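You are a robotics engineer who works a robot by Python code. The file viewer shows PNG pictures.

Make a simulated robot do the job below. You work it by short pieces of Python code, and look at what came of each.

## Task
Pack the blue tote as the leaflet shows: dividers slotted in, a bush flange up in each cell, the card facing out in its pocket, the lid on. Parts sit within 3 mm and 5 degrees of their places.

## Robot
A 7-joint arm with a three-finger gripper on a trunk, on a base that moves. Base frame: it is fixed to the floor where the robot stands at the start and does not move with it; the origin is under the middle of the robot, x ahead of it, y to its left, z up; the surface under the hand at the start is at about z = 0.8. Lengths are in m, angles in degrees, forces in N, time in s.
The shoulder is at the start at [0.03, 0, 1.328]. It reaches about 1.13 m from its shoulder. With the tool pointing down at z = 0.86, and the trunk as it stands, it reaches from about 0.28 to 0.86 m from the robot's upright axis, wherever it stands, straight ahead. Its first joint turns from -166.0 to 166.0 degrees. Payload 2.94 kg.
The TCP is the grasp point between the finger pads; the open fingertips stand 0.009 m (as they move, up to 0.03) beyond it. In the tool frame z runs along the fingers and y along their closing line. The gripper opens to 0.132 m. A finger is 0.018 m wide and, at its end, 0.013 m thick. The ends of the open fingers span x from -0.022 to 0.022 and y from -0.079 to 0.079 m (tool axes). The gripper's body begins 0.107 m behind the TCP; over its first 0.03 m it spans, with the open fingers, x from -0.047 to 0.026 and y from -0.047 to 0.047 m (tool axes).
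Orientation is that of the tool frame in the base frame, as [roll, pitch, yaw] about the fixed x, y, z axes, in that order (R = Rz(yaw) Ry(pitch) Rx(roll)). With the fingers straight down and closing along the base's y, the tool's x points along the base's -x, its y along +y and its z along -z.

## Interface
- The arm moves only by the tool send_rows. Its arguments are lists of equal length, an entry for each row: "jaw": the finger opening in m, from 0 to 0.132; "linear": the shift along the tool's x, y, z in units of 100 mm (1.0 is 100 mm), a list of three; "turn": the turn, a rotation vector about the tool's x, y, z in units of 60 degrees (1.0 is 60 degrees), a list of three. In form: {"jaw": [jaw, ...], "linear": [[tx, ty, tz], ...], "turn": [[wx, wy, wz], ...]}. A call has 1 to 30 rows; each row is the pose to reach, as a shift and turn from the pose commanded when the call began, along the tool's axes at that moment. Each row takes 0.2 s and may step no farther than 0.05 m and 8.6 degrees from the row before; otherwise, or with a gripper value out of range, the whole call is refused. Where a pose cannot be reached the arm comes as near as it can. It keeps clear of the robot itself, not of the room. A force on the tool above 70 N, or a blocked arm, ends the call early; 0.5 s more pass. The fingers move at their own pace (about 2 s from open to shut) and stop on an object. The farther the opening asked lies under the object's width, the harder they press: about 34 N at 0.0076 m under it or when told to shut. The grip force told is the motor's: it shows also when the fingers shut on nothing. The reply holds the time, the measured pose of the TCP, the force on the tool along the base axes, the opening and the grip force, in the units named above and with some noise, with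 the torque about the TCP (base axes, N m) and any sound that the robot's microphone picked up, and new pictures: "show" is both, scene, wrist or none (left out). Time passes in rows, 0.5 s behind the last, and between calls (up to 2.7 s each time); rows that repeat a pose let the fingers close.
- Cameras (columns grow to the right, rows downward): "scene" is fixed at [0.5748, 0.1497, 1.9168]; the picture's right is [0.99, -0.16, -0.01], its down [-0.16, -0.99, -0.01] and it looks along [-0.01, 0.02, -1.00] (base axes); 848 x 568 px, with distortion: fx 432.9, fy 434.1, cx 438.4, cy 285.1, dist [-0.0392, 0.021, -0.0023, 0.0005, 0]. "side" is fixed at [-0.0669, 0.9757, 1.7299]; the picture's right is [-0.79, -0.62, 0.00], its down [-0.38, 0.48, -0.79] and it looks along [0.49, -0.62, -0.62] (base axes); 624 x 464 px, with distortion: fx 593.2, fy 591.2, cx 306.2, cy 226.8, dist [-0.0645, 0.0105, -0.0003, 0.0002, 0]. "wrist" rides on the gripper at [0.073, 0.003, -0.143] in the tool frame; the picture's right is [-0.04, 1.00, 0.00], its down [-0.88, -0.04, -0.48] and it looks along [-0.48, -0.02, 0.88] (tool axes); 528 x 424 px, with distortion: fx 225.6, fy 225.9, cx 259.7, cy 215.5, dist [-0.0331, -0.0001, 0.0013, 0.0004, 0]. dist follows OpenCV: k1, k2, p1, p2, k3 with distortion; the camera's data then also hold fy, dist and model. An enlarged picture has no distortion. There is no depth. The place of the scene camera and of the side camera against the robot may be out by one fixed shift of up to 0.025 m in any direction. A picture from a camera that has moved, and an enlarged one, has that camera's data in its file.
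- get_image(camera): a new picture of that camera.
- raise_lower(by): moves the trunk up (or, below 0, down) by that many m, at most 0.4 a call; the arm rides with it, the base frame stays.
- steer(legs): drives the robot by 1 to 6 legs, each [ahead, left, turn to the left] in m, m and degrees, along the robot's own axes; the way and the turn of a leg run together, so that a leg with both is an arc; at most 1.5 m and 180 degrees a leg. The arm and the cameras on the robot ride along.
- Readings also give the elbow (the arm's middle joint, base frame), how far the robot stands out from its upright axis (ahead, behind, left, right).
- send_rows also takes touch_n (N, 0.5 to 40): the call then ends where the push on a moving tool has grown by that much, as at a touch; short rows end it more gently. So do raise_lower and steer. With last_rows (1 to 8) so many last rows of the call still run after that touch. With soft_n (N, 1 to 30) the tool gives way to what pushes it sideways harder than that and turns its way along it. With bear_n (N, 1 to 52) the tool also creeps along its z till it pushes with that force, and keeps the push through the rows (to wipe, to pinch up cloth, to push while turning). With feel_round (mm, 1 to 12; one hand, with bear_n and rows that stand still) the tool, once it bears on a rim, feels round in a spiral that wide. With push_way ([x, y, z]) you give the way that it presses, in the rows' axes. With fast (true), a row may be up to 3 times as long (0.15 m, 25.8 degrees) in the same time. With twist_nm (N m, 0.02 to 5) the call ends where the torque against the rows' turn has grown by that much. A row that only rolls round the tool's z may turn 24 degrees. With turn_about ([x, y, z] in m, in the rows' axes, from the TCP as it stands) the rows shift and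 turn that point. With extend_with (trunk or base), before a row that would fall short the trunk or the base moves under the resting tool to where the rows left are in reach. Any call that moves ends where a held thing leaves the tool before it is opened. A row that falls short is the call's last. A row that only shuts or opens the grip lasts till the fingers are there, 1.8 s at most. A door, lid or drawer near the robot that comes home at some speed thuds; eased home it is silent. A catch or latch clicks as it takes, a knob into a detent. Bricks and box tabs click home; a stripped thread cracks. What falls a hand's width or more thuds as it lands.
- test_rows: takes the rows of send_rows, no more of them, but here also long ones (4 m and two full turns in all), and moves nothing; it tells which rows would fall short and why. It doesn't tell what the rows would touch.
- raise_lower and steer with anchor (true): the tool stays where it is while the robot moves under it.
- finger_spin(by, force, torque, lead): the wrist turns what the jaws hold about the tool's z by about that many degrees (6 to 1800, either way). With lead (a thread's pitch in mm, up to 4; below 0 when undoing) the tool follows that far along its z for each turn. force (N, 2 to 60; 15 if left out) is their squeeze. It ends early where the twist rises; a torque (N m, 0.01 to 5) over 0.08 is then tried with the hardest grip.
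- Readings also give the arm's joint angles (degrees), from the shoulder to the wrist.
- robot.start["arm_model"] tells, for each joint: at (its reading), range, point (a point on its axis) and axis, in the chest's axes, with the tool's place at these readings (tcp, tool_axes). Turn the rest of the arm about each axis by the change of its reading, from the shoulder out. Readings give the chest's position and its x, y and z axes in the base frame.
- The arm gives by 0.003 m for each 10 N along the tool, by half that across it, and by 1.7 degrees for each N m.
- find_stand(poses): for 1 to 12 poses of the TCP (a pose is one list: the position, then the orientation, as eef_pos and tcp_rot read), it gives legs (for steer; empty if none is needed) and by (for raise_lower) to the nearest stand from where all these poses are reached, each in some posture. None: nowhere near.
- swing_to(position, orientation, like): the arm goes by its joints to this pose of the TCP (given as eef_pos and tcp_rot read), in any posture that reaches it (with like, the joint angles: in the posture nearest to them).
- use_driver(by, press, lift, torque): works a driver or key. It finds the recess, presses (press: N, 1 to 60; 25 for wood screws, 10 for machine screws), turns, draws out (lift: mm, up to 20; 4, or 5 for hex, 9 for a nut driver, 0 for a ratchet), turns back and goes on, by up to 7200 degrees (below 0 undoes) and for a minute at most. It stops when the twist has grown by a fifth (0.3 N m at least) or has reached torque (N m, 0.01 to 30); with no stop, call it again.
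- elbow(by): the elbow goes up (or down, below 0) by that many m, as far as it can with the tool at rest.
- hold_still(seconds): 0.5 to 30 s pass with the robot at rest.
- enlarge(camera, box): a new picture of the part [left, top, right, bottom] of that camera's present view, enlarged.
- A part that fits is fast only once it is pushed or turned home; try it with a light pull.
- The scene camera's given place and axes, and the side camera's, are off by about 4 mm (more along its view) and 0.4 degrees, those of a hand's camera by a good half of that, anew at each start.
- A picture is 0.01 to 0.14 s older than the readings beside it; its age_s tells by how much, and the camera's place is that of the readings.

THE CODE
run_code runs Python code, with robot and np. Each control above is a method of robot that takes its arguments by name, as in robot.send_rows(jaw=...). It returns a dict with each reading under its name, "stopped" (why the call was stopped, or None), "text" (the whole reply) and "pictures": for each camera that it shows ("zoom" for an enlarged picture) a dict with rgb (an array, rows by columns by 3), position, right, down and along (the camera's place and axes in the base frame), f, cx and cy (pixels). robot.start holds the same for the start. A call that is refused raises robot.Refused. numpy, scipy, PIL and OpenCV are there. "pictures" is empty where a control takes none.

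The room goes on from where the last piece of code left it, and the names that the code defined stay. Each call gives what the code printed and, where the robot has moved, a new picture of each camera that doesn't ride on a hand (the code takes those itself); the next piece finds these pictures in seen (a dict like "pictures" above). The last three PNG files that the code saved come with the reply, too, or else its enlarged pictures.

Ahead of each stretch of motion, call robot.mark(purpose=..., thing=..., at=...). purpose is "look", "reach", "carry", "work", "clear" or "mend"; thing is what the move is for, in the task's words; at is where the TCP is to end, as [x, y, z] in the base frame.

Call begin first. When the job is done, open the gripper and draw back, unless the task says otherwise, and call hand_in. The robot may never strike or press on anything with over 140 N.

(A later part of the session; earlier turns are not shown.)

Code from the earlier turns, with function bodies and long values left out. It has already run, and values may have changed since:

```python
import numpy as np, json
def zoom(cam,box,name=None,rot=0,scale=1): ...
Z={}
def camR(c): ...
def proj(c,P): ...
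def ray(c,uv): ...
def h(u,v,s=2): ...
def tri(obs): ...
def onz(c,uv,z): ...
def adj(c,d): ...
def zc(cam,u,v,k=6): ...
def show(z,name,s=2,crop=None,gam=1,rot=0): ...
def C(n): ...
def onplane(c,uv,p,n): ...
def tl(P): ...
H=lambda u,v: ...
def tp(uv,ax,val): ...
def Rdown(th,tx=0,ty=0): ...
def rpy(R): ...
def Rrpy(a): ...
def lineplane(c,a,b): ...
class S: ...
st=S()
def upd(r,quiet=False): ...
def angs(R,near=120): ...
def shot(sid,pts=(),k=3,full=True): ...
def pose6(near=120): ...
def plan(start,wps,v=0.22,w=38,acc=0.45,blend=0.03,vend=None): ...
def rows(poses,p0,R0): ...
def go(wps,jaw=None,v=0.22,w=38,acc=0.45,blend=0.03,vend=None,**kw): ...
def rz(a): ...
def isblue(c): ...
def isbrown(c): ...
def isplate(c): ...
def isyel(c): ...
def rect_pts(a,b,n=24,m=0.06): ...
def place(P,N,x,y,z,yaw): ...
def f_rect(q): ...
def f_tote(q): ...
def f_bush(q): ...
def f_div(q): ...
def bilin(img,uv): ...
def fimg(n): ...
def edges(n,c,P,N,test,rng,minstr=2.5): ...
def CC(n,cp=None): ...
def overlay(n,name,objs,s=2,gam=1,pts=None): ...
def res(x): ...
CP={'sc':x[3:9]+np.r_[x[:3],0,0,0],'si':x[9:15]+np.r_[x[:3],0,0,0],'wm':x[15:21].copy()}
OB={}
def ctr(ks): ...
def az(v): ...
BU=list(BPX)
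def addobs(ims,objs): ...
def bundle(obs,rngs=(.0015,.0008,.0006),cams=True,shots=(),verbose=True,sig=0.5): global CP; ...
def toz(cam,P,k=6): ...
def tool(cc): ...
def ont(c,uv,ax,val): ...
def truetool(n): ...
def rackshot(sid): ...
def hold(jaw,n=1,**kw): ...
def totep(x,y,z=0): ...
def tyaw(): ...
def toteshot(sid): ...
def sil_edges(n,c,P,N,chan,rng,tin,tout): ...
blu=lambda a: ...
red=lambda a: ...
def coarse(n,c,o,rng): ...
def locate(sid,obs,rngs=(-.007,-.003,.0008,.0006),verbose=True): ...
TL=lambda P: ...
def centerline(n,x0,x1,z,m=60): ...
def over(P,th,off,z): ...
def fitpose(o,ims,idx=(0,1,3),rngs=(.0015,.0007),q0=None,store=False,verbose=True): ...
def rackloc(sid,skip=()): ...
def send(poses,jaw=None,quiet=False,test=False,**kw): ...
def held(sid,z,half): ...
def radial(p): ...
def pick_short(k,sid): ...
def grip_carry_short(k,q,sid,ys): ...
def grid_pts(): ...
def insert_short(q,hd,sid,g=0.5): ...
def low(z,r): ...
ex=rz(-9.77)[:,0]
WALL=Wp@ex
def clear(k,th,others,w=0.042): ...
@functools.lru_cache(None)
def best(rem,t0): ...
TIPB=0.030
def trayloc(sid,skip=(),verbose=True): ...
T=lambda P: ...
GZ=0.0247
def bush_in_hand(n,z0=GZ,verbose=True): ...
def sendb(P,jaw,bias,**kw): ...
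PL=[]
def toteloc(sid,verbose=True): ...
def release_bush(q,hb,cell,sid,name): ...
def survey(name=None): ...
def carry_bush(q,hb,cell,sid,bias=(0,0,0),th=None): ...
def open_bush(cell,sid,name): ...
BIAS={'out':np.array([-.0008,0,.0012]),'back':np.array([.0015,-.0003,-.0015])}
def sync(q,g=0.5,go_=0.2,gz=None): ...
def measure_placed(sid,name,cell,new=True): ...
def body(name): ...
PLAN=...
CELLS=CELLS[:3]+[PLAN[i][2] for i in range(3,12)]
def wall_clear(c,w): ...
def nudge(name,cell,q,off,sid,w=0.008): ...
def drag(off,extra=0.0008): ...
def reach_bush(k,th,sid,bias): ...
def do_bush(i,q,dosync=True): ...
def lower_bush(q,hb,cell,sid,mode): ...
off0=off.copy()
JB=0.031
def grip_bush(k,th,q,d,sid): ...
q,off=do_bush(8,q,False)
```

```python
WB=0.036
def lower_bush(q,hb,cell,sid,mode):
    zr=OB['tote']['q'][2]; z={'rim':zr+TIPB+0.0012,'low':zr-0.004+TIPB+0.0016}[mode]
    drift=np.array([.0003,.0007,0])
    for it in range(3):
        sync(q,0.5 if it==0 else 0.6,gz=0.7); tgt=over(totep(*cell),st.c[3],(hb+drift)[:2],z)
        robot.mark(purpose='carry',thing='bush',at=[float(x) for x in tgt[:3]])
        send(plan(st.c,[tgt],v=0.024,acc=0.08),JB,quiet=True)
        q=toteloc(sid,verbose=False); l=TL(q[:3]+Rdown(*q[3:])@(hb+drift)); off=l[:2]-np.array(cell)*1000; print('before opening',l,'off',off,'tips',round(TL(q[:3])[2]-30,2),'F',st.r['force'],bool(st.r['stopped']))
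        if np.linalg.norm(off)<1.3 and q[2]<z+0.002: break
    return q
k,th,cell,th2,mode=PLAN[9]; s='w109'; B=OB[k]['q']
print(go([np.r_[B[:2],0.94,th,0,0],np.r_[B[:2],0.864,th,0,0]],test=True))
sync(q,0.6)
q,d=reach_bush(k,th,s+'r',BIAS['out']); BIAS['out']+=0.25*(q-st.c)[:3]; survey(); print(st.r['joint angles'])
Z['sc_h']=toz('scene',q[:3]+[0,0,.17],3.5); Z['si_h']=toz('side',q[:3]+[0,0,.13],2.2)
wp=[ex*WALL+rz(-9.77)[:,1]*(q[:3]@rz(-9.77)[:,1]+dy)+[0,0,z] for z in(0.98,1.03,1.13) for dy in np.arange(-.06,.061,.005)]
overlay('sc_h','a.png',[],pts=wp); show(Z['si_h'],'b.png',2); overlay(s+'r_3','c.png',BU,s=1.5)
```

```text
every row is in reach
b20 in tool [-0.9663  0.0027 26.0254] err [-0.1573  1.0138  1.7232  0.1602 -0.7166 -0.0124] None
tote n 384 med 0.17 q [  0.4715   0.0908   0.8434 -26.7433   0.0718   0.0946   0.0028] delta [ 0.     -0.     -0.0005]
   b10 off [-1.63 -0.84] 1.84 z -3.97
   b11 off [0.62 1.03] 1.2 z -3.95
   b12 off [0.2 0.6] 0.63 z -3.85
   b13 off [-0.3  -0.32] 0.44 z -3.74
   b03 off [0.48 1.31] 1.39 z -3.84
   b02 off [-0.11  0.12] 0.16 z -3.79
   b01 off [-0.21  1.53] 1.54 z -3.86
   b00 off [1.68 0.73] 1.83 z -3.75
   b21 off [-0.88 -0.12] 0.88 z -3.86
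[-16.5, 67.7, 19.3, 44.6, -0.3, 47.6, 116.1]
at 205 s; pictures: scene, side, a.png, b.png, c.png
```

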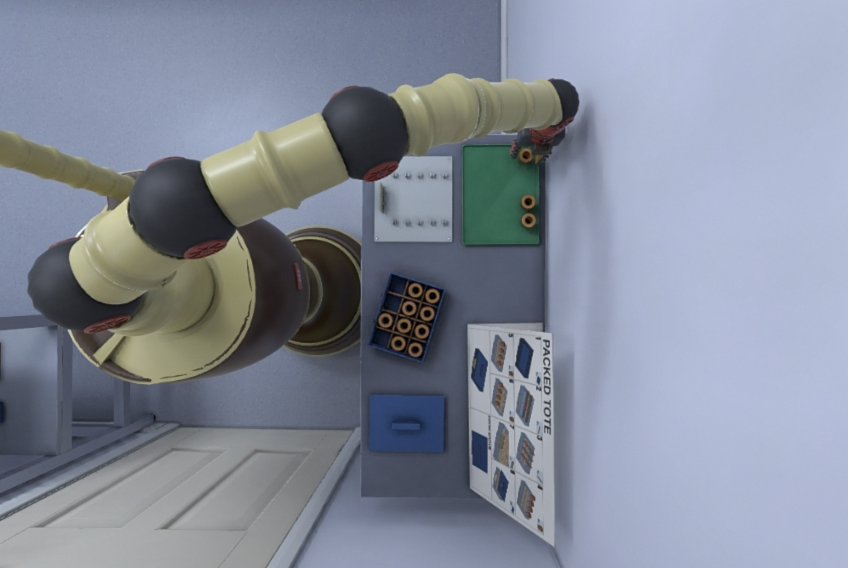

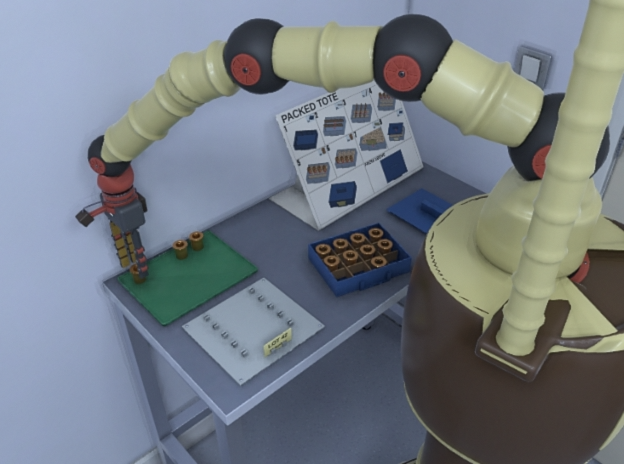

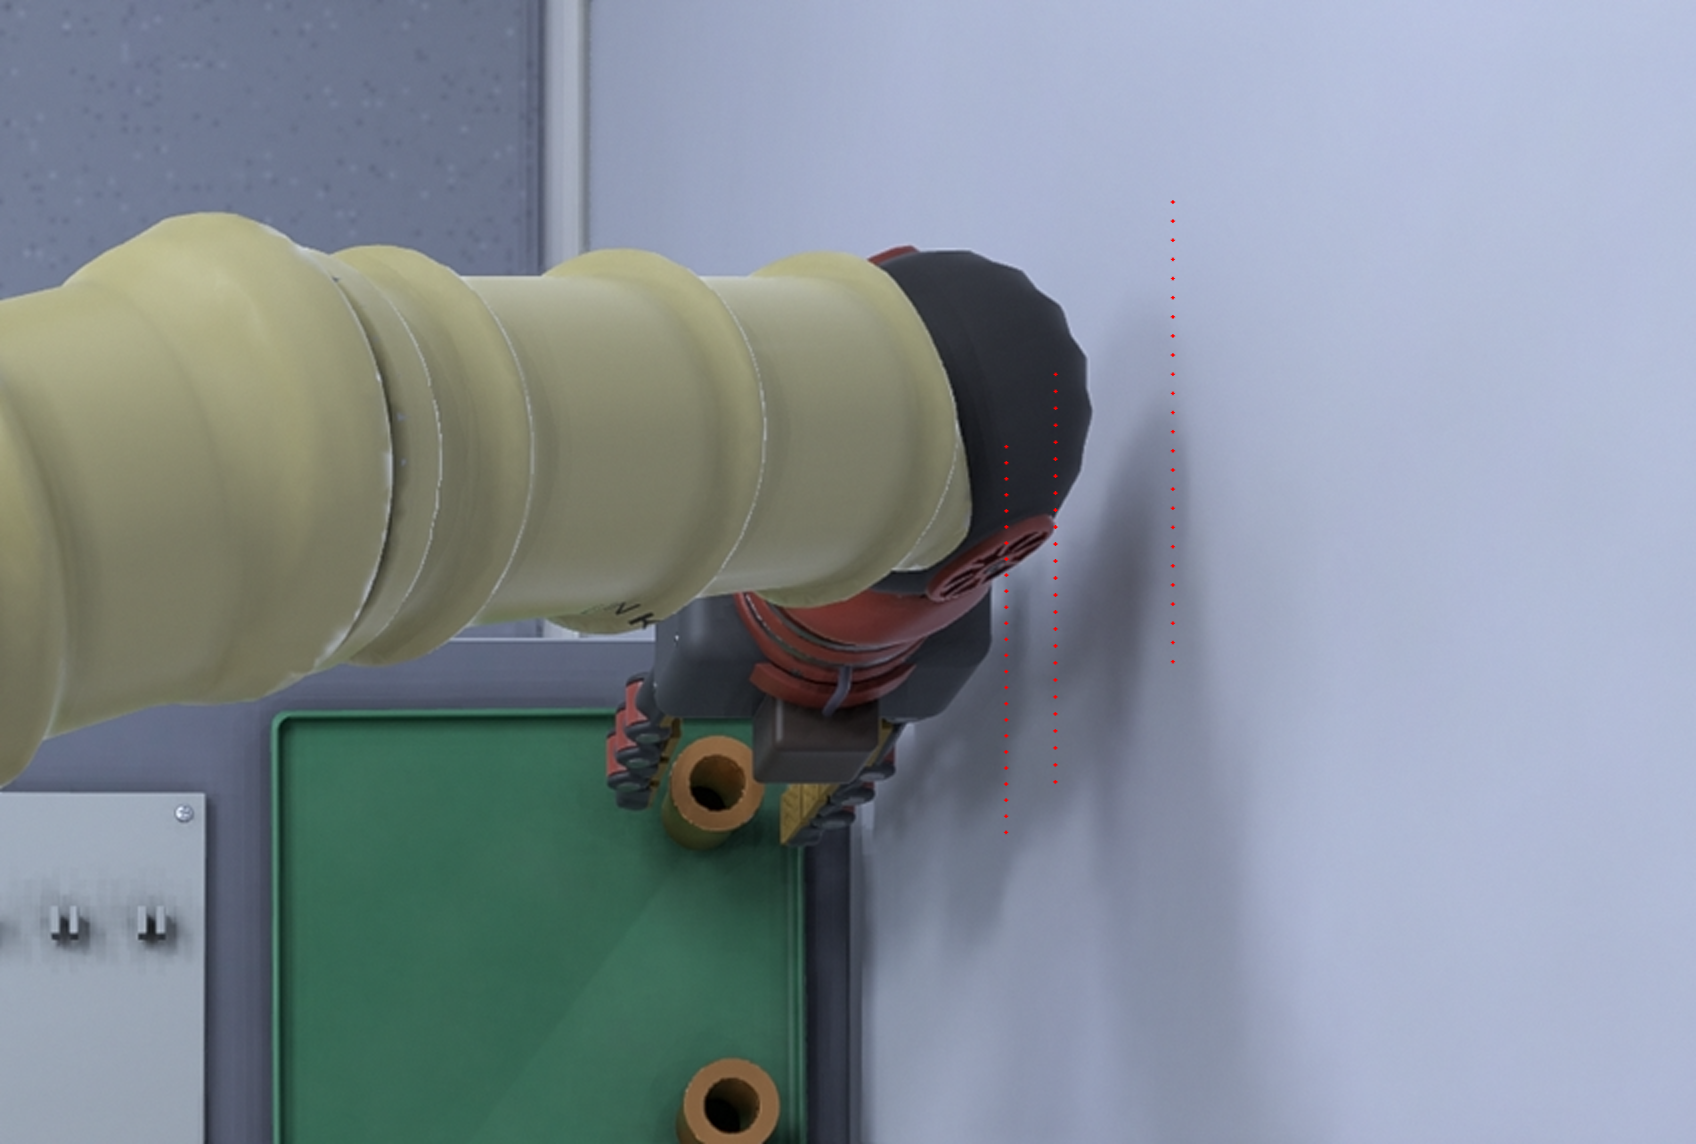

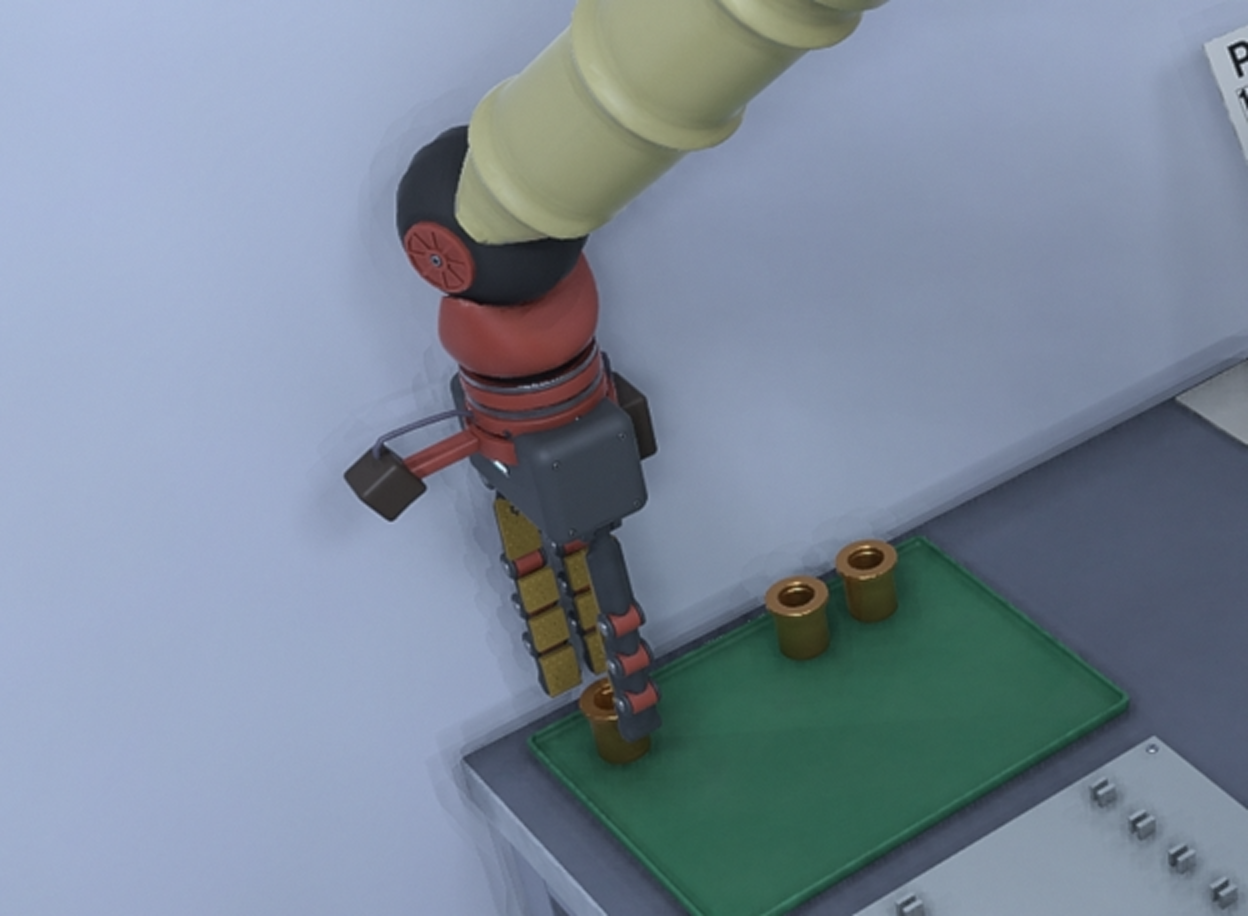

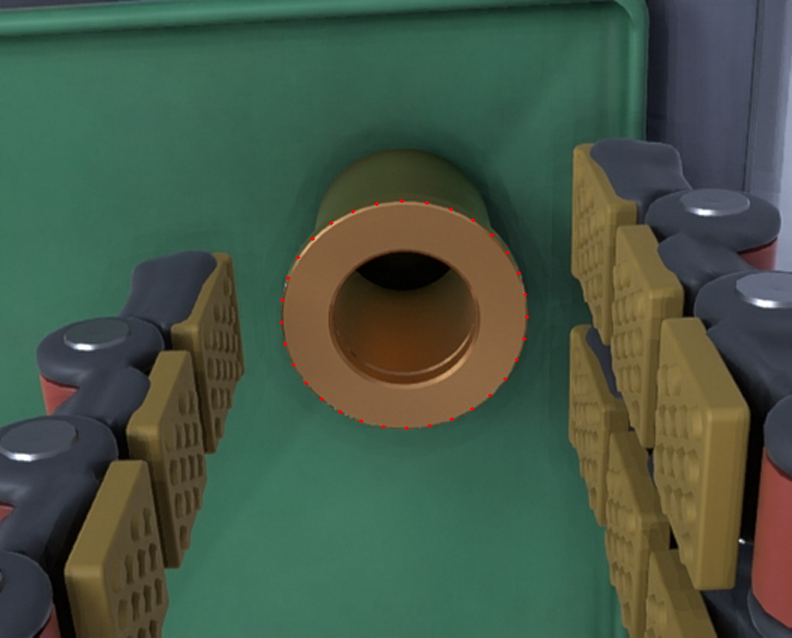

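```python
q,hb=grip_bush(k,th,q,d,s+'g')
q,hb=carry_bush(q,hb,cell,s+'c',BIAS['back'],th2); BIAS['back']+=0.25*(q-st.c)[:3]
assert not st.r['stopped'] and hb[2]<0.0265
q=lower_bush(q,hb,cell,s+'l',mode)
assert TL(q[:3])[2]-30>-3.6
q,off=open_bush(cell,s+'o',k); print(st.r['grip_width'])
overlay(s+'o_4','b.png',PL+['tote'],s=1.5)
```

```text
b20 in tool [-0.3173  0.835  23.8417]
Traceback (most recent call last):
  File "code62", line 12, in grip_bush
    q=trayloc(sid+'b',skip=[k],verbose=False); hb=bush_in_hand(sid+'b_3',d[2]/1000); print('w',st.r['grip_width'],'gf',st.r['grip_force']); st.q=q; st.hb=hb
  File "code41", line 8, in trayloc
    return locate(sid,ob,rngs=(-.004,-.002,.0008,.0006),verbose=verbose)
  File "code23", line 34, in locate
    s=least_squares(fun,CP[sid],loss='cauchy' if rng>0 else 'soft_l1',x_scale=1e-3); CP[sid]=s.x
  File "code23", line 33, in fun
    return np.r_[np.concatenate([np.sum((proj(cs[n],P)-e)*nn,1) for n,P,e,nn in M])/sg,x[:3]/.003,x[3:]/.003]
                 ~~~~~~~~~~~~~~^^^^^^^^^^^^^^^^^^^^^^^^^^^^^^^^^^^^^^^^^^^^^^^^^^^^
ValueError: need at least one array to concatenate
at 207 s; pictures: scene, side, 718_zoom.png, 719_zoom.png, 720_zoom.png
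```

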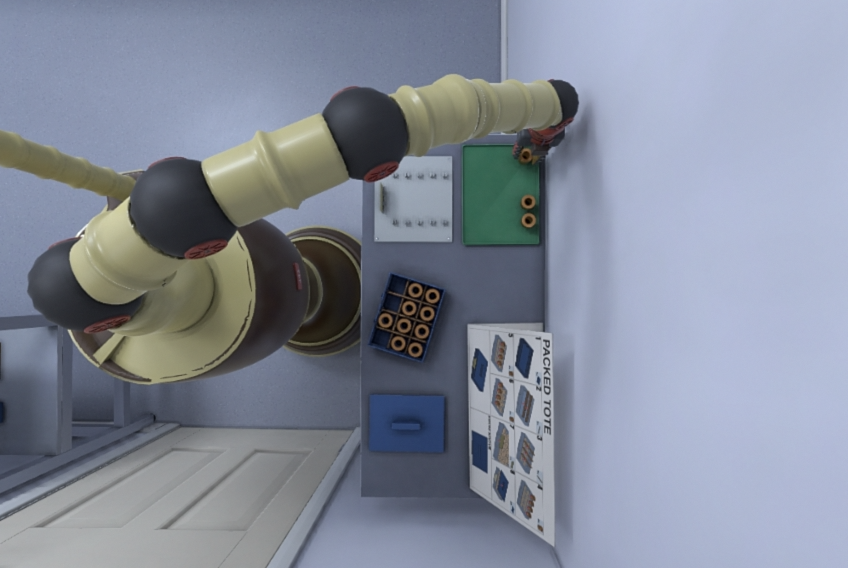

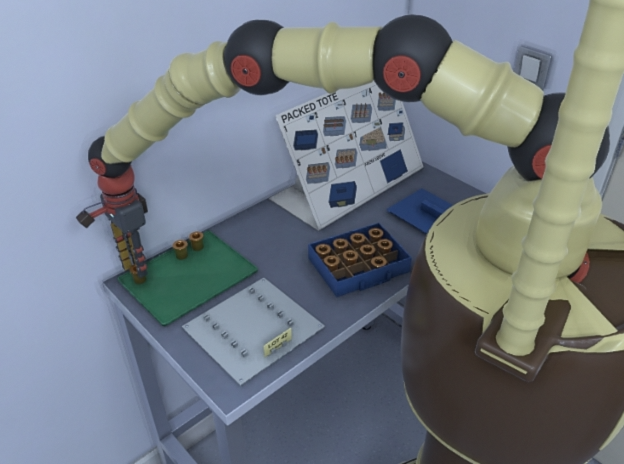

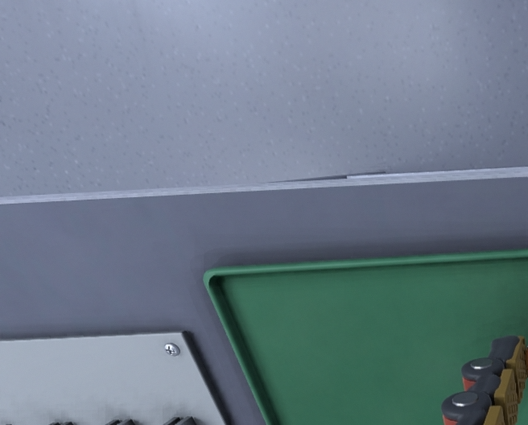

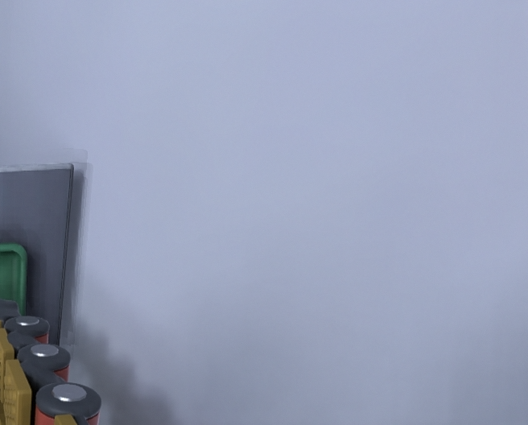

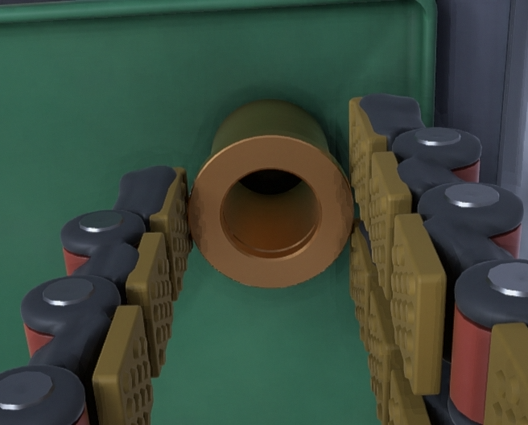

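```python
def grip_bush(k,th,q,d,sid):
    B=OB[k]['q']
    for it in range(2):
        if abs(d[0])<1.4 and abs(d[1])<1.8 and 22.8<d[2]<25.6: break
        sync(q,0.5,gz=0.85); tgt=np.r_[B[:2],B[2]+GZ-0.0002,th,0,0]
        send(plan(st.c,[tgt],v=0.03,acc=0.08),None,quiet=True)
        q=trayloc(sid+'a',verbose=False); d=(B[:3]-q[:3])@Rdown(*q[3:])*1000; print(k,'in tool',d)
    hold(JB,quiet=True); Z[sid+'b_3']=zc('wrist',258,195,4)
    hb=bush_in_hand(sid+'b_3',d[2]/1000); print('w',st.r['grip_width'],'gf',st.r['grip_force']); st.q=q; st.hb=hb
    assert 0.031<st.r['grip_width']<0.035 and st.r['grip_force']>5 and hb[2]<0.0262
    BU.remove(k); return q,hb
p,R=truetool(s+'ga_0'); q=np.r_[p,angs(R,80)]; CP[s+'gb']=np.zeros(6)
hb=bush_in_hand(s+'gb_3',0.0238); print(st.r['grip_width'],st.r['grip_force']); assert st.r['grip_force']>5; BU.remove(k)
q,hb=carry_bush(q,hb,cell,s+'c',BIAS['back'],th2); BIAS['back']+=0.25*(q-st.c)[:3]
assert not st.r['stopped'] and hb[2]<0.0265
q=lower_bush(q,hb,cell,s+'l',mode)
assert TL(q[:3])[2]-30>-3.6
q,off=open_bush(cell,s+'o',k); print(st.r['grip_width'])
overlay(s+'o_4','b.png',PL+['tote'],s=1.5)
```

```text
bush in hand [-0.4598  0.2898 23.8928] n 48 med 0.16
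0.0339 7.0
bush in hand [-0.4121  0.3217 23.699 ] n 48 med 0.18
bush in tote [-46.1319  24.4915  10.081 ] err [ 0.6884  1.3156 -1.2241  0.0233 -0.0306 -0.4502] None
before opening [-45.8734  23.7246   4.1542] off [0.4266 0.7246] tips -2.15 F [0.2, 0.8, -0.3] False
bush landed [-42.6319  27.9394  -4.4899] off [3.6681 4.9394] in tool [-2.1161  5.7046 32.1209] []
0.0361
at 214 s; pictures: scene, side, b.png
```

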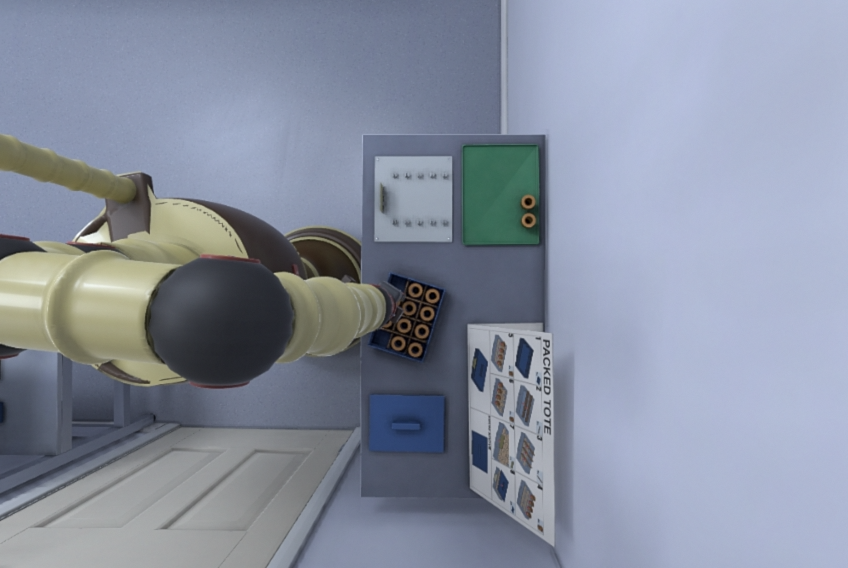

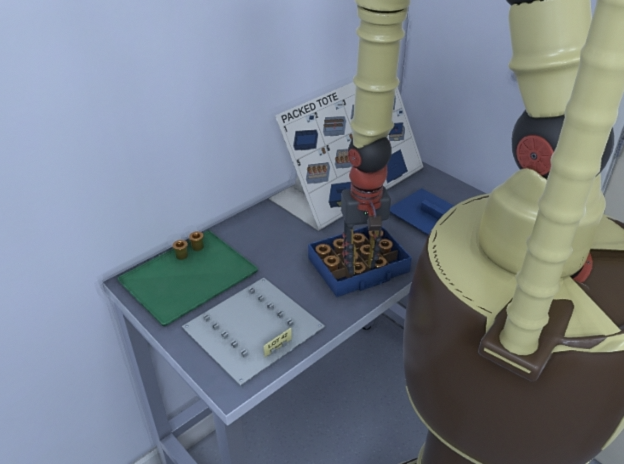

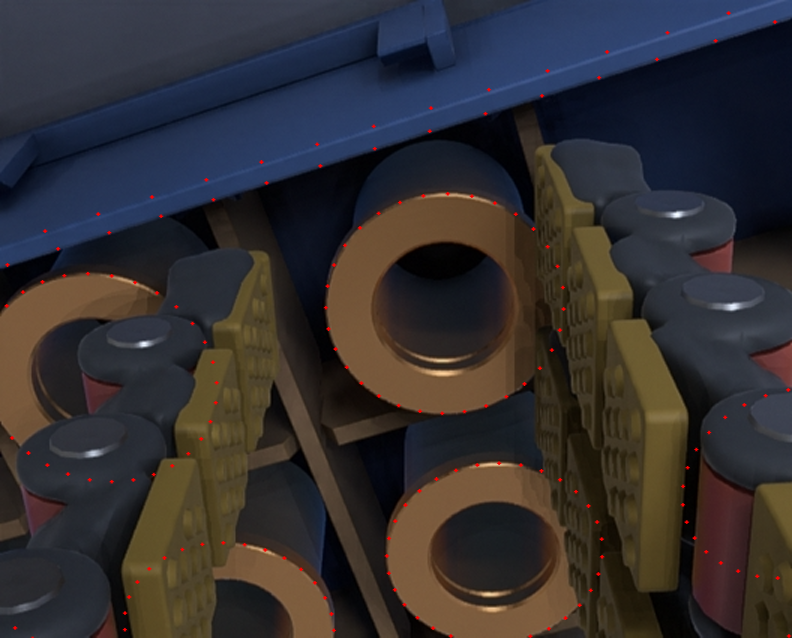

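```python
off0=off.copy()
q,off=measure_placed('w47','b20',(CELLS[9][0]+off[0]/1000,CELLS[9][1]+off[1]/1000)); off=off+off0; print(off)
overlay('w47_4','a.png',PL+['tote'],s=2,gam=.6,pts=body('b20')); overlay('si_x','c.png',PL,gam=.7)
```

```text
b20 n 42 med 0.21 q [0.4458 0.1351 0.8394 0.0169] delta [-0.0001  0.0001]
b20 at [-42.7925  28.0166  -4.    ] off [-0.1606  0.0772] tool [-46.6182  22.9445  27.5673]
[3.5075 5.0166]
at 214 s; pictures: a.png, c.png
```

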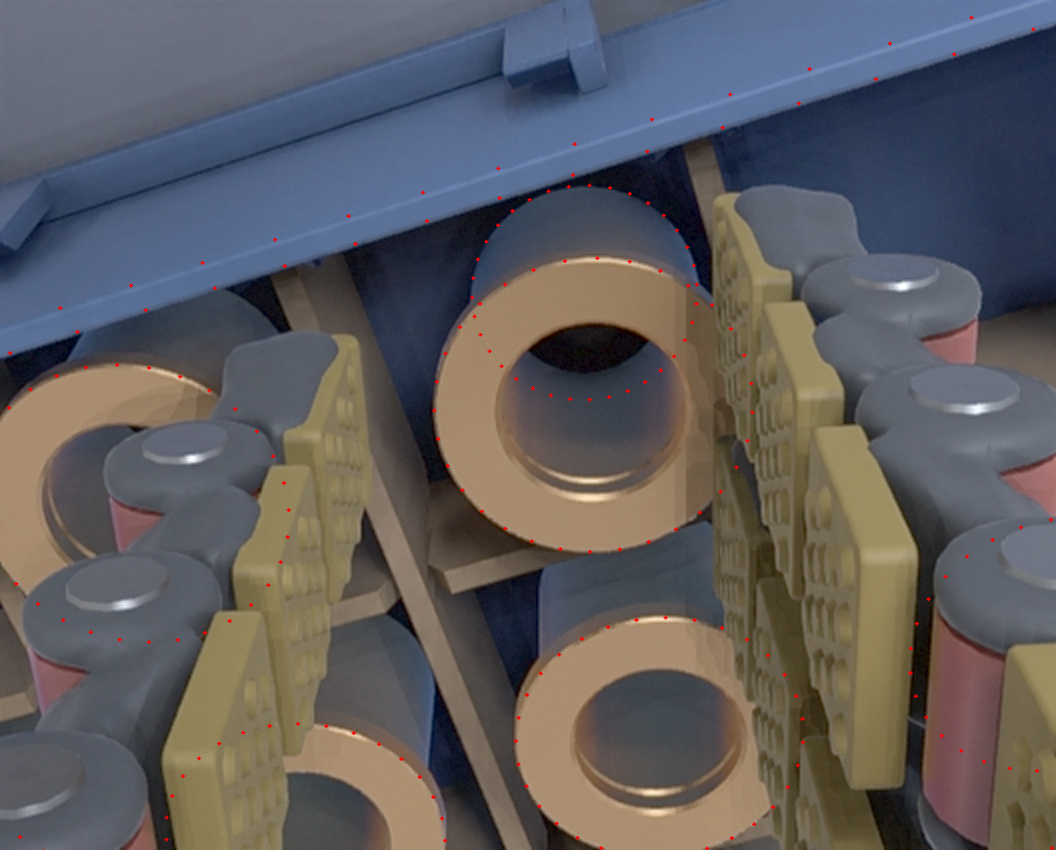

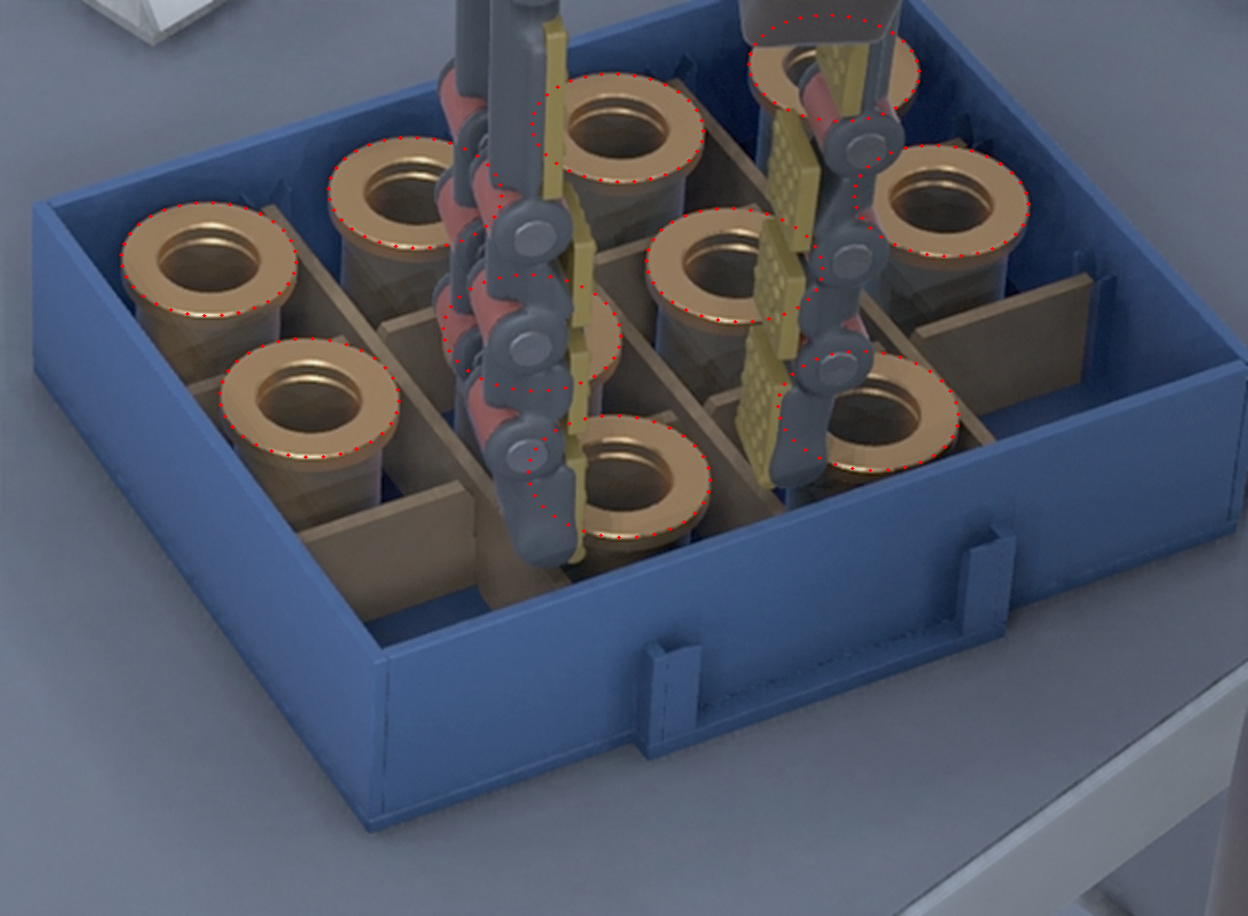

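```python
def measure_placed(sid,name,cell,guess=(0,0)):
    PLs=list(PL); PL[:]=[o for o in PL if o!=name]
    q=toteloc(sid,verbose=False); Z['si_x']=toz('side',totep(*cell,0),6)
    PL[:]=PLs; t0=OB[name]['test']; OB[name]['test']=lambda a:(a[:,0]>a[:,2]*1.4)&(a[:,0]>a[:,1]*1.25)
    try: qq=fitpose(name,[sid+'_4','si_x'],idx=(0,1),rngs=(.002,.001,.0006),verbose=False,q0=np.r_[totep(cell[0]+guess[0]/1000,cell[1]+guess[1]/1000,-.0038),.0169]); OB[name]['q']=qq
    finally: OB[name]['test']=t0
    l=TL(qq[:3]); print(name,'at',l,'off',l[:2]-np.array(cell)*1000,'tool',TL(q[:3])); return q,l[:2]-np.array(cell)*1000
def nudge(name,cell,q,off,sid,w=0.012):
    sync(q,0.6); Bq=OB[name]['q']; d=rz(tyaw())@np.r_[-off/1000,0]; best=None
    for dx in np.arange(-6,6.1,.5):
        for dy in np.arange(-6,6.1,.5):
            c=st.c.copy(); c[:2]=(Bq[:3]+rz(tyaw())@[dx/1000,dy/1000,0])[:2]; e=c.copy(); e[:3]+=d*1.15
            m=min(wall_clear(c,w),wall_clear(e,w))
            if m>1.6 and(best is None or np.hypot(dx,dy)<best[0]): best=(np.hypot(dx,dy),c,m,dx,dy)
    print('nudge offset',best[3:],'wall gap',best[2])
    a=best[1].copy(); tip=0.030-0.059+np.sqrt(.059**2-(.021-w/2)**2); b=a.copy(); b[2]=Bq[2]+tip-0.001
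    robot.mark(purpose='mend',thing='bush',at=[float(x) for x in b[:3]])
    P1=plan(st.c,[a],v=0.015,acc=0.06); P2=plan(a,[b],v=0.012,acc=0.06)
    r=send(np.vstack([P1,P2]),w,touch_n=3,quiet=True); print('touch',bool(r['stopped']),r['force'])
    return measure_placed(sid+'a',name,cell,off)
off0=off.copy()
q,off=nudge('b20',CELLS[9],q,off,'w48')
print('wall gap',wall_clear(q,0.012),'tips',TL(q[:3])[2]-28.1)
assert np.linalg.norm(off-off0)<1.5 and TL(q[:3])[2]<26
drag(off,extra=0.001)
q,off=measure_placed('w49','b20',CELLS[9]); fitpose('tote',['si_x'])
overlay('w49_4','b.png',PL+['tote'],s=2,gam=.6,pts=body('b20'))
```

```text
nudge offset (np.float64(0.0), np.float64(0.0)) wall gap 1.7445671522522588
touch True [0.3, 0.4, 1.6]
b20 at [-42.8227  27.5574  -3.8   ] off [3.4773 4.5574] tool [-42.6538  27.4168  24.817 ]
wall gap 5.911314504908553 tips -3.2830477073071265
t 217.8 p [0.441, 0.1287, 0.8682] ang [138.3  -0.2  -0.6] F [1.9, 0.5, 4.2] T [0.08, -0.04, -0.02] w 0.0121 gf 0.0 stop None ["joints allow a turn about the tool's z of: [300.0, -360.0]"]
b20 at [-45.5986  22.9991  -3.8   ] off [ 0.7014 -0.0009] tool [-45.5044  22.8989  24.8627]
tote n 168 med 0.19 q [  0.4715   0.0908   0.8434 -26.7152   0.0718   0.0946   0.0028] delta [0.0001 0.     0.0281]
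at 218 s; pictures: scene, side, b.png
```

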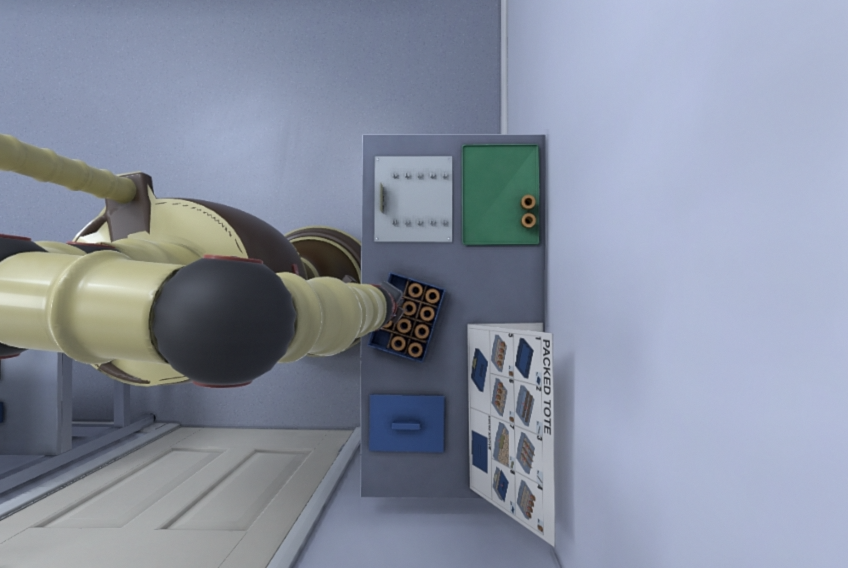

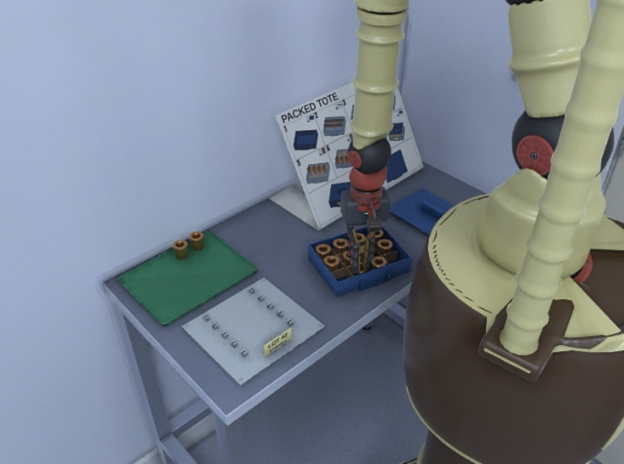

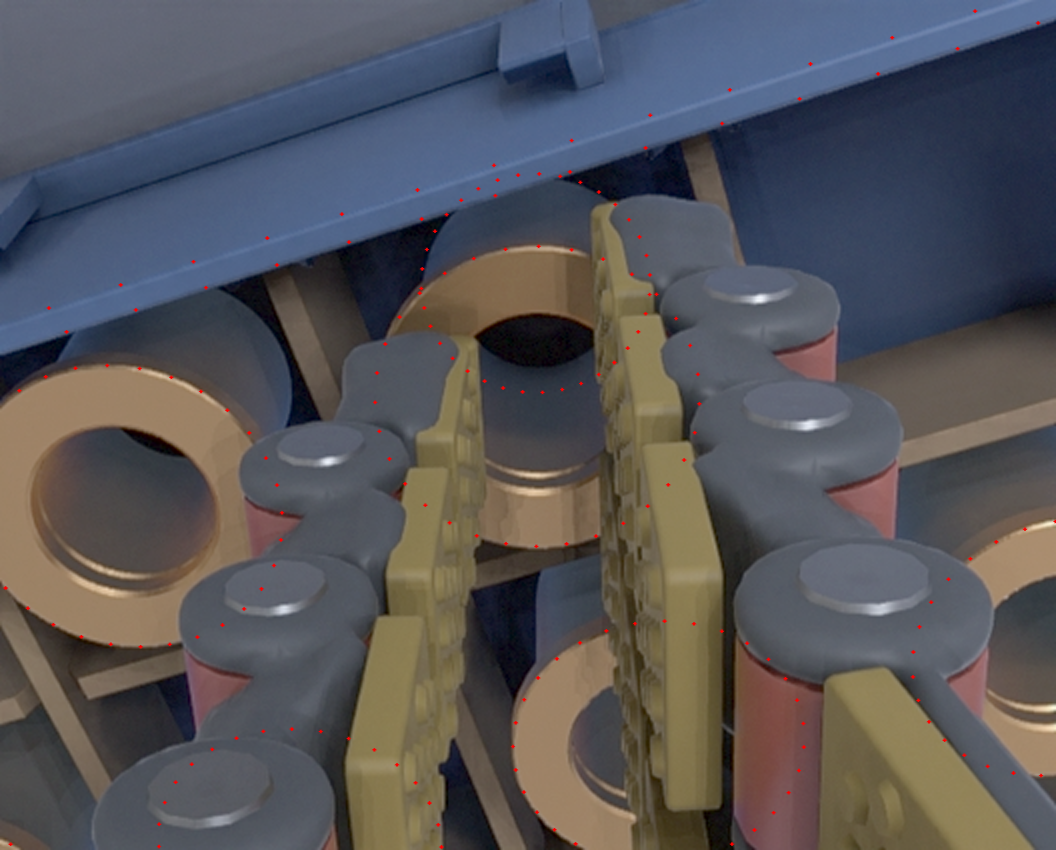

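```python
st.c[:3]=q[:3]+[-0.0006,-0.0002,-0.0012]
JB=0.022; WB=0.060
PLAN[10]=('b22',80.2,CELLS[10],63.3,'rim'); PLAN[11]=('b23',80.2,CELLS[11],63.3,'rim')
def lower_bush(q,hb,cell,sid,mode):
    zr=OB['tote']['q'][2]; z=zr+TIPB+0.0012; drift=np.array([.0002,.001,0])
    for it in range(3):
        sync(q,0.5 if it==0 else 0.6,gz=0.7); tgt=over(totep(*cell),st.c[3],(hb+drift)[:2],z)
        robot.mark(purpose='carry',thing='bush',at=[float(x) for x in tgt[:3]])
        send(plan(st.c,[tgt],v=0.024,acc=0.08),JB,quiet=True)
        q=toteloc(sid,verbose=False); l=TL(q[:3]+Rdown(*q[3:])@(hb+drift)); off=l[:2]-np.array(cell)*1000; print('before opening',l,'off',off,'tips',round(TL(q[:3])[2]-30,2),'F',st.r['force'],bool(st.r['stopped']))
        if np.linalg.norm(off)<1.3 and q[2]<z+0.002: break
    return q
q,off=do_bush(10,q,False)
```

```text
b22 in tool [ 1.0045  0.0012 25.5436] err [-0.4689 -0.857   1.2446  0.3252 -0.7184 -0.1838] None
tote n 384 med 0.16 q [  0.4714   0.0908   0.8434 -26.7385   0.0718   0.0946   0.0028] delta [-0.     -0.      0.0049]
   b10 off [-1.63 -0.85] 1.84 z -3.92
   b11 off [0.62 1.04] 1.21 z -3.93
   b12 off [0.21 0.61] 0.64 z -3.84
   b13 off [-0.3  -0.32] 0.44 z -3.74
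   b03 off [0.48 1.31] 1.39 z -3.85
   b02 off [-0.11  0.11] 0.16 z -3.8
   b01 off [-0.21  1.52] 1.53 z -3.86
   b00 off [1.69 0.72] 1.83 z -3.74
   b21 off [-0.87 -0.11] 0.88 z -3.83
   b20 off [1.04 0.23] 1.06 z -3.78
bush in hand [ 1.0164  0.2531 25.738 ] n 48 med 0.22
w 0.033 gf 33.7
bush in hand [ 1.0881  0.2277 25.5586] n 48 med 0.2
bush in tote [-45.4715 -66.2801   7.7492] err [ 1.8809  2.325  -1.6963  0.019  -0.4947  0.057 ] None
before opening [-46.1323 -67.6641   5.7951] off [0.1677 1.6359] tips 1.34 F [0.6, 0.5, -0.5] False
before opening [-47.2583 -69.9826   5.5103] off [-0.9583 -0.6826] tips 1.06 F [-0.5, -0.4, -1.5] False
bush landed [-46.8708 -69.9198  -3.6167] off [-0.5708 -0.6198] in tool [ 1.932   1.1999 34.352 ] []
at 231 s; pictures: scene, side, b.png
```

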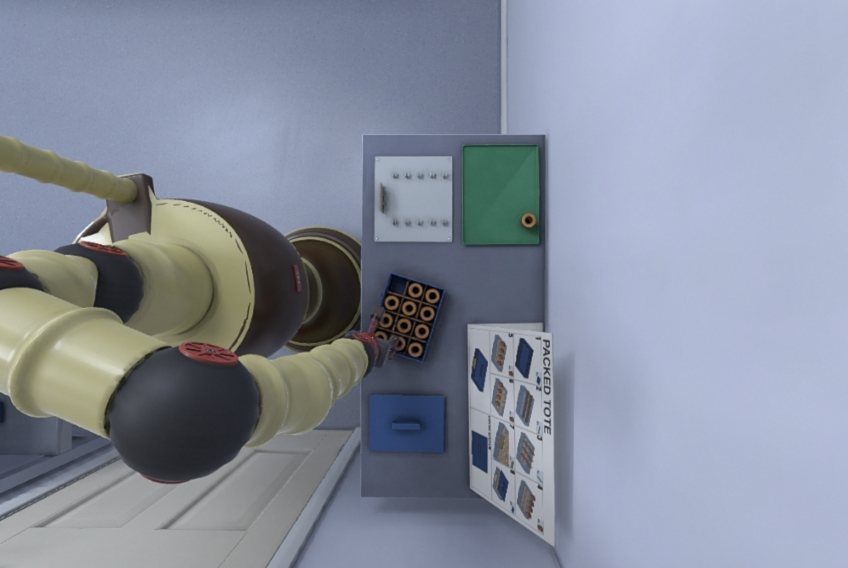

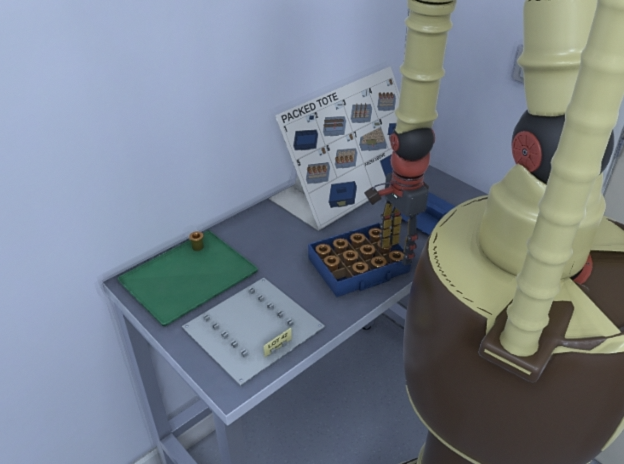

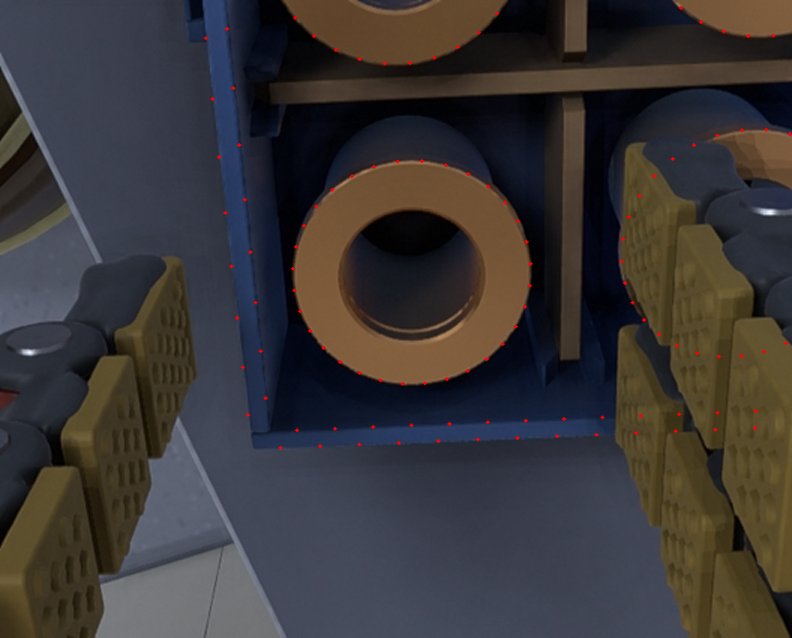

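```python
def lower_bush(q,hb,cell,sid,mode):
    zr=OB['tote']['q'][2]; z=zr+TIPB+0.0012; drift=np.array([.0003,.001,0])
    for it in range(3):
        sync(q,0.55 if it==0 else 0.4,gz=0.7); tgt=over(totep(*cell),st.c[3],(hb+drift)[:2],z)
        robot.mark(purpose='carry',thing='bush',at=[float(x) for x in tgt[:3]])
        send(plan(st.c,[tgt],v=0.024,acc=0.08),JB,quiet=True)
        q=toteloc(sid,verbose=False); l=TL(q[:3]+Rdown(*q[3:])@(hb+drift)); off=l[:2]-np.array(cell)*1000; print('before opening',l,'off',off,'tips',round(TL(q[:3])[2]-30,2),'F',st.r['force'],bool(st.r['stopped']))
        if np.linalg.norm(off)<1.4 and q[2]<z+0.002: break
    return q
q,off=do_bush(11,q)
```

```text
b23 in tool [-1.873  -0.255  26.0309] err [ 0.2514  1.9527  1.725   0.1081 -0.7393 -0.2074] None
tote n 384 med 0.16 q [  0.4714   0.0908   0.8434 -26.7393   0.0718   0.0946   0.0028] delta [ 0.      0.     -0.0009]
   b10 off [-1.63 -0.85] 1.84 z -3.95
   b11 off [0.62 1.03] 1.2 z -3.95
   b12 off [0.21 0.6 ] 0.63 z -3.86
   b13 off [-0.3  -0.33] 0.44 z -3.73
   b03 off [0.47 1.29] 1.38 z -3.85
   b02 off [-0.11  0.11] 0.16 z -3.8
   b01 off [-0.22  1.52] 1.54 z -3.86
   b00 off [1.68 0.72] 1.83 z -3.74
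   b21 off [-0.86 -0.13] 0.87 z -3.84
   b20 off [1.04 0.22] 1.06 z -3.78
   b22 off [-0.63 -0.57] 0.85 z -3.77
b23 in tool [ 1.6941 -0.2786 25.9956]
b23 in tool [ 1.0419 -0.3547 23.9186]
bush in hand [ 1.0968  0.1886 23.9184] n 48 med 0.14
w 0.033 gf 33.8
bush in hand [ 1.172   0.1923 23.6895] n 48 med 0.17
bush in tote [-45.7058  66.9967  10.0052] err [-0.676  -2.3645 -1.3086 -0.0942 -0.3105  0.0912] None
before opening [-45.6624  69.3369   7.3076] off [0.6376 0.0369] tips 0.99 F [-0.6, -0.1, -0.8] False
bush landed [-46.7137  70.7419  -3.9535] off [-0.4137  1.4419] in tool [ 2.9235  0.4199 35.0454] []
at 245 s; pictures: scene, side, b.png
```

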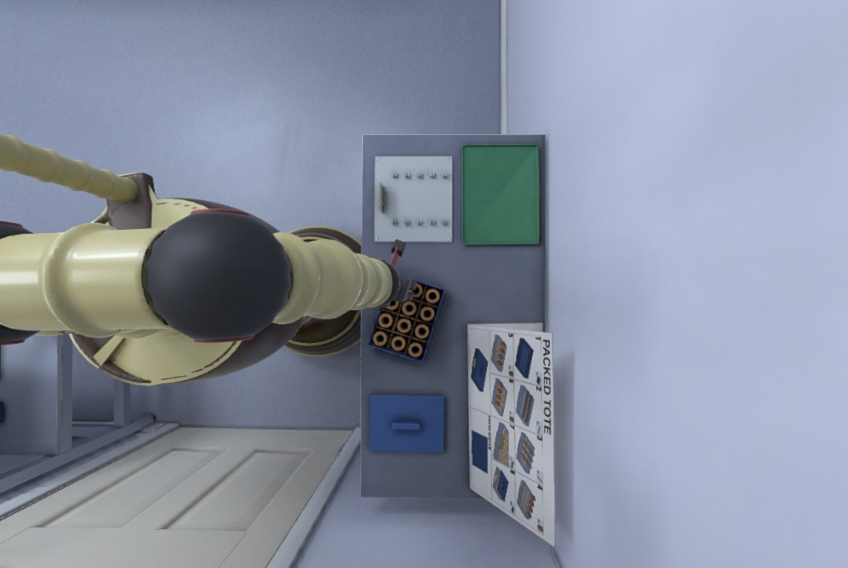

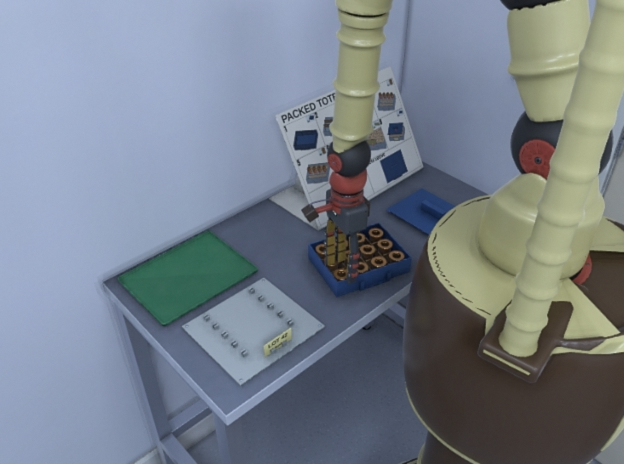

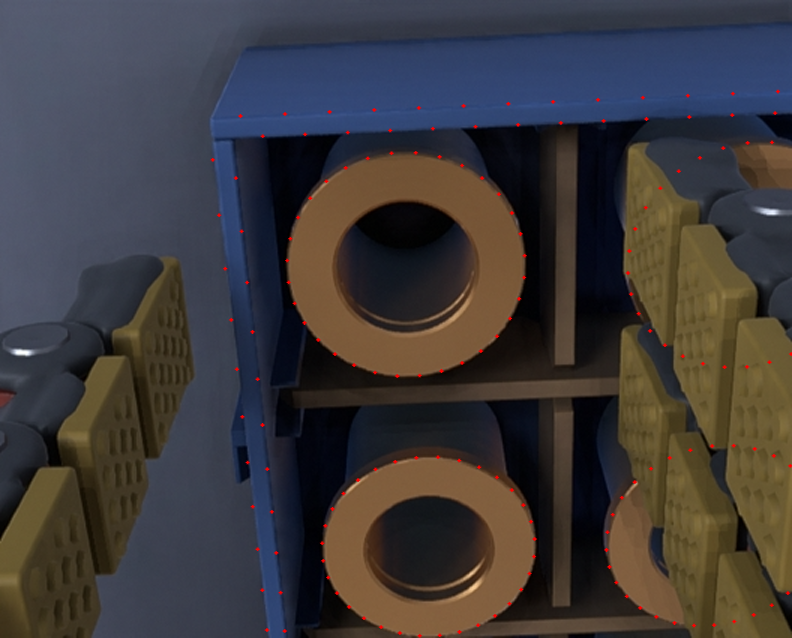

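```python
def TLq(P,tq): return (P-tq[:3])@rz(tq[3])*1000
t18=np.array([0.4715,0.0902,0.8434,-26.8217]); c=CC('w18b_near')
for nm,uv,z in [('R post outer top',(171,285),-17.5),('R post inner top',(196,284),-17.5),('R lip top in',(262,283),-17.5),('R lip chamfer low',(205,313),-22),('R lip chamfer low in',(267,311),-22),('R post at wall',(178,336),-17.5),('L post outer',(898,246),-17.5),('L post inner',(873,247),-17.5),('L lip top in',(806,250),-17.5),('L lip low',(868,279),-22),('L lip low in',(803,281),-22),('floor front',(500,268),-40),('wall outer',(500,320),0)]:
    print(nm,TLq(onz(c,h(*uv),0.8434+z/1000),t18))
Z['si_pk']=toz('side',totep(-.075,0,-.025),6); show(Z['si_pk'],'a.png',5,crop=(180,150,450,330),gam=.55)
Z['sc_cd']=toz('scene',[0.457,0.398,0.83],6); Z['si_cd']=toz('side',[0.457,0.398,0.825],6)
show(Z['sc_cd'],'b.png',5,crop=(364,186,484,386)); show(Z['si_cd'],'c.png',5,crop=(200,120,430,340))
```

```text
R post outer top [-76.6127 -38.5716 -17.5   ]
R post inner top [-76.5804 -35.9046 -17.5   ]
R lip top in [-76.3441 -28.8893 -17.5   ]
R lip chamfer low [-73.8312 -36.1802 -22.    ]
R lip chamfer low in [-73.7047 -29.3897 -22.    ]
R post at wall [-71.8118 -38.5794 -17.5   ]
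L post outer [-76.5913  38.4845 -17.5   ]
L post inner [-76.6232  35.8555 -17.5   ]
L lip top in [-76.6796  28.8046 -17.5   ]
L lip low [-73.6847  36.101  -22.    ]
L lip low in [-73.8255  29.0603 -22.    ]
floor front [-76.783   -4.3086 -40.    ]
wall outer [-71.9124  -3.2431   0.    ]
at 245 s; pictures: a.png, b.png, c.png
```

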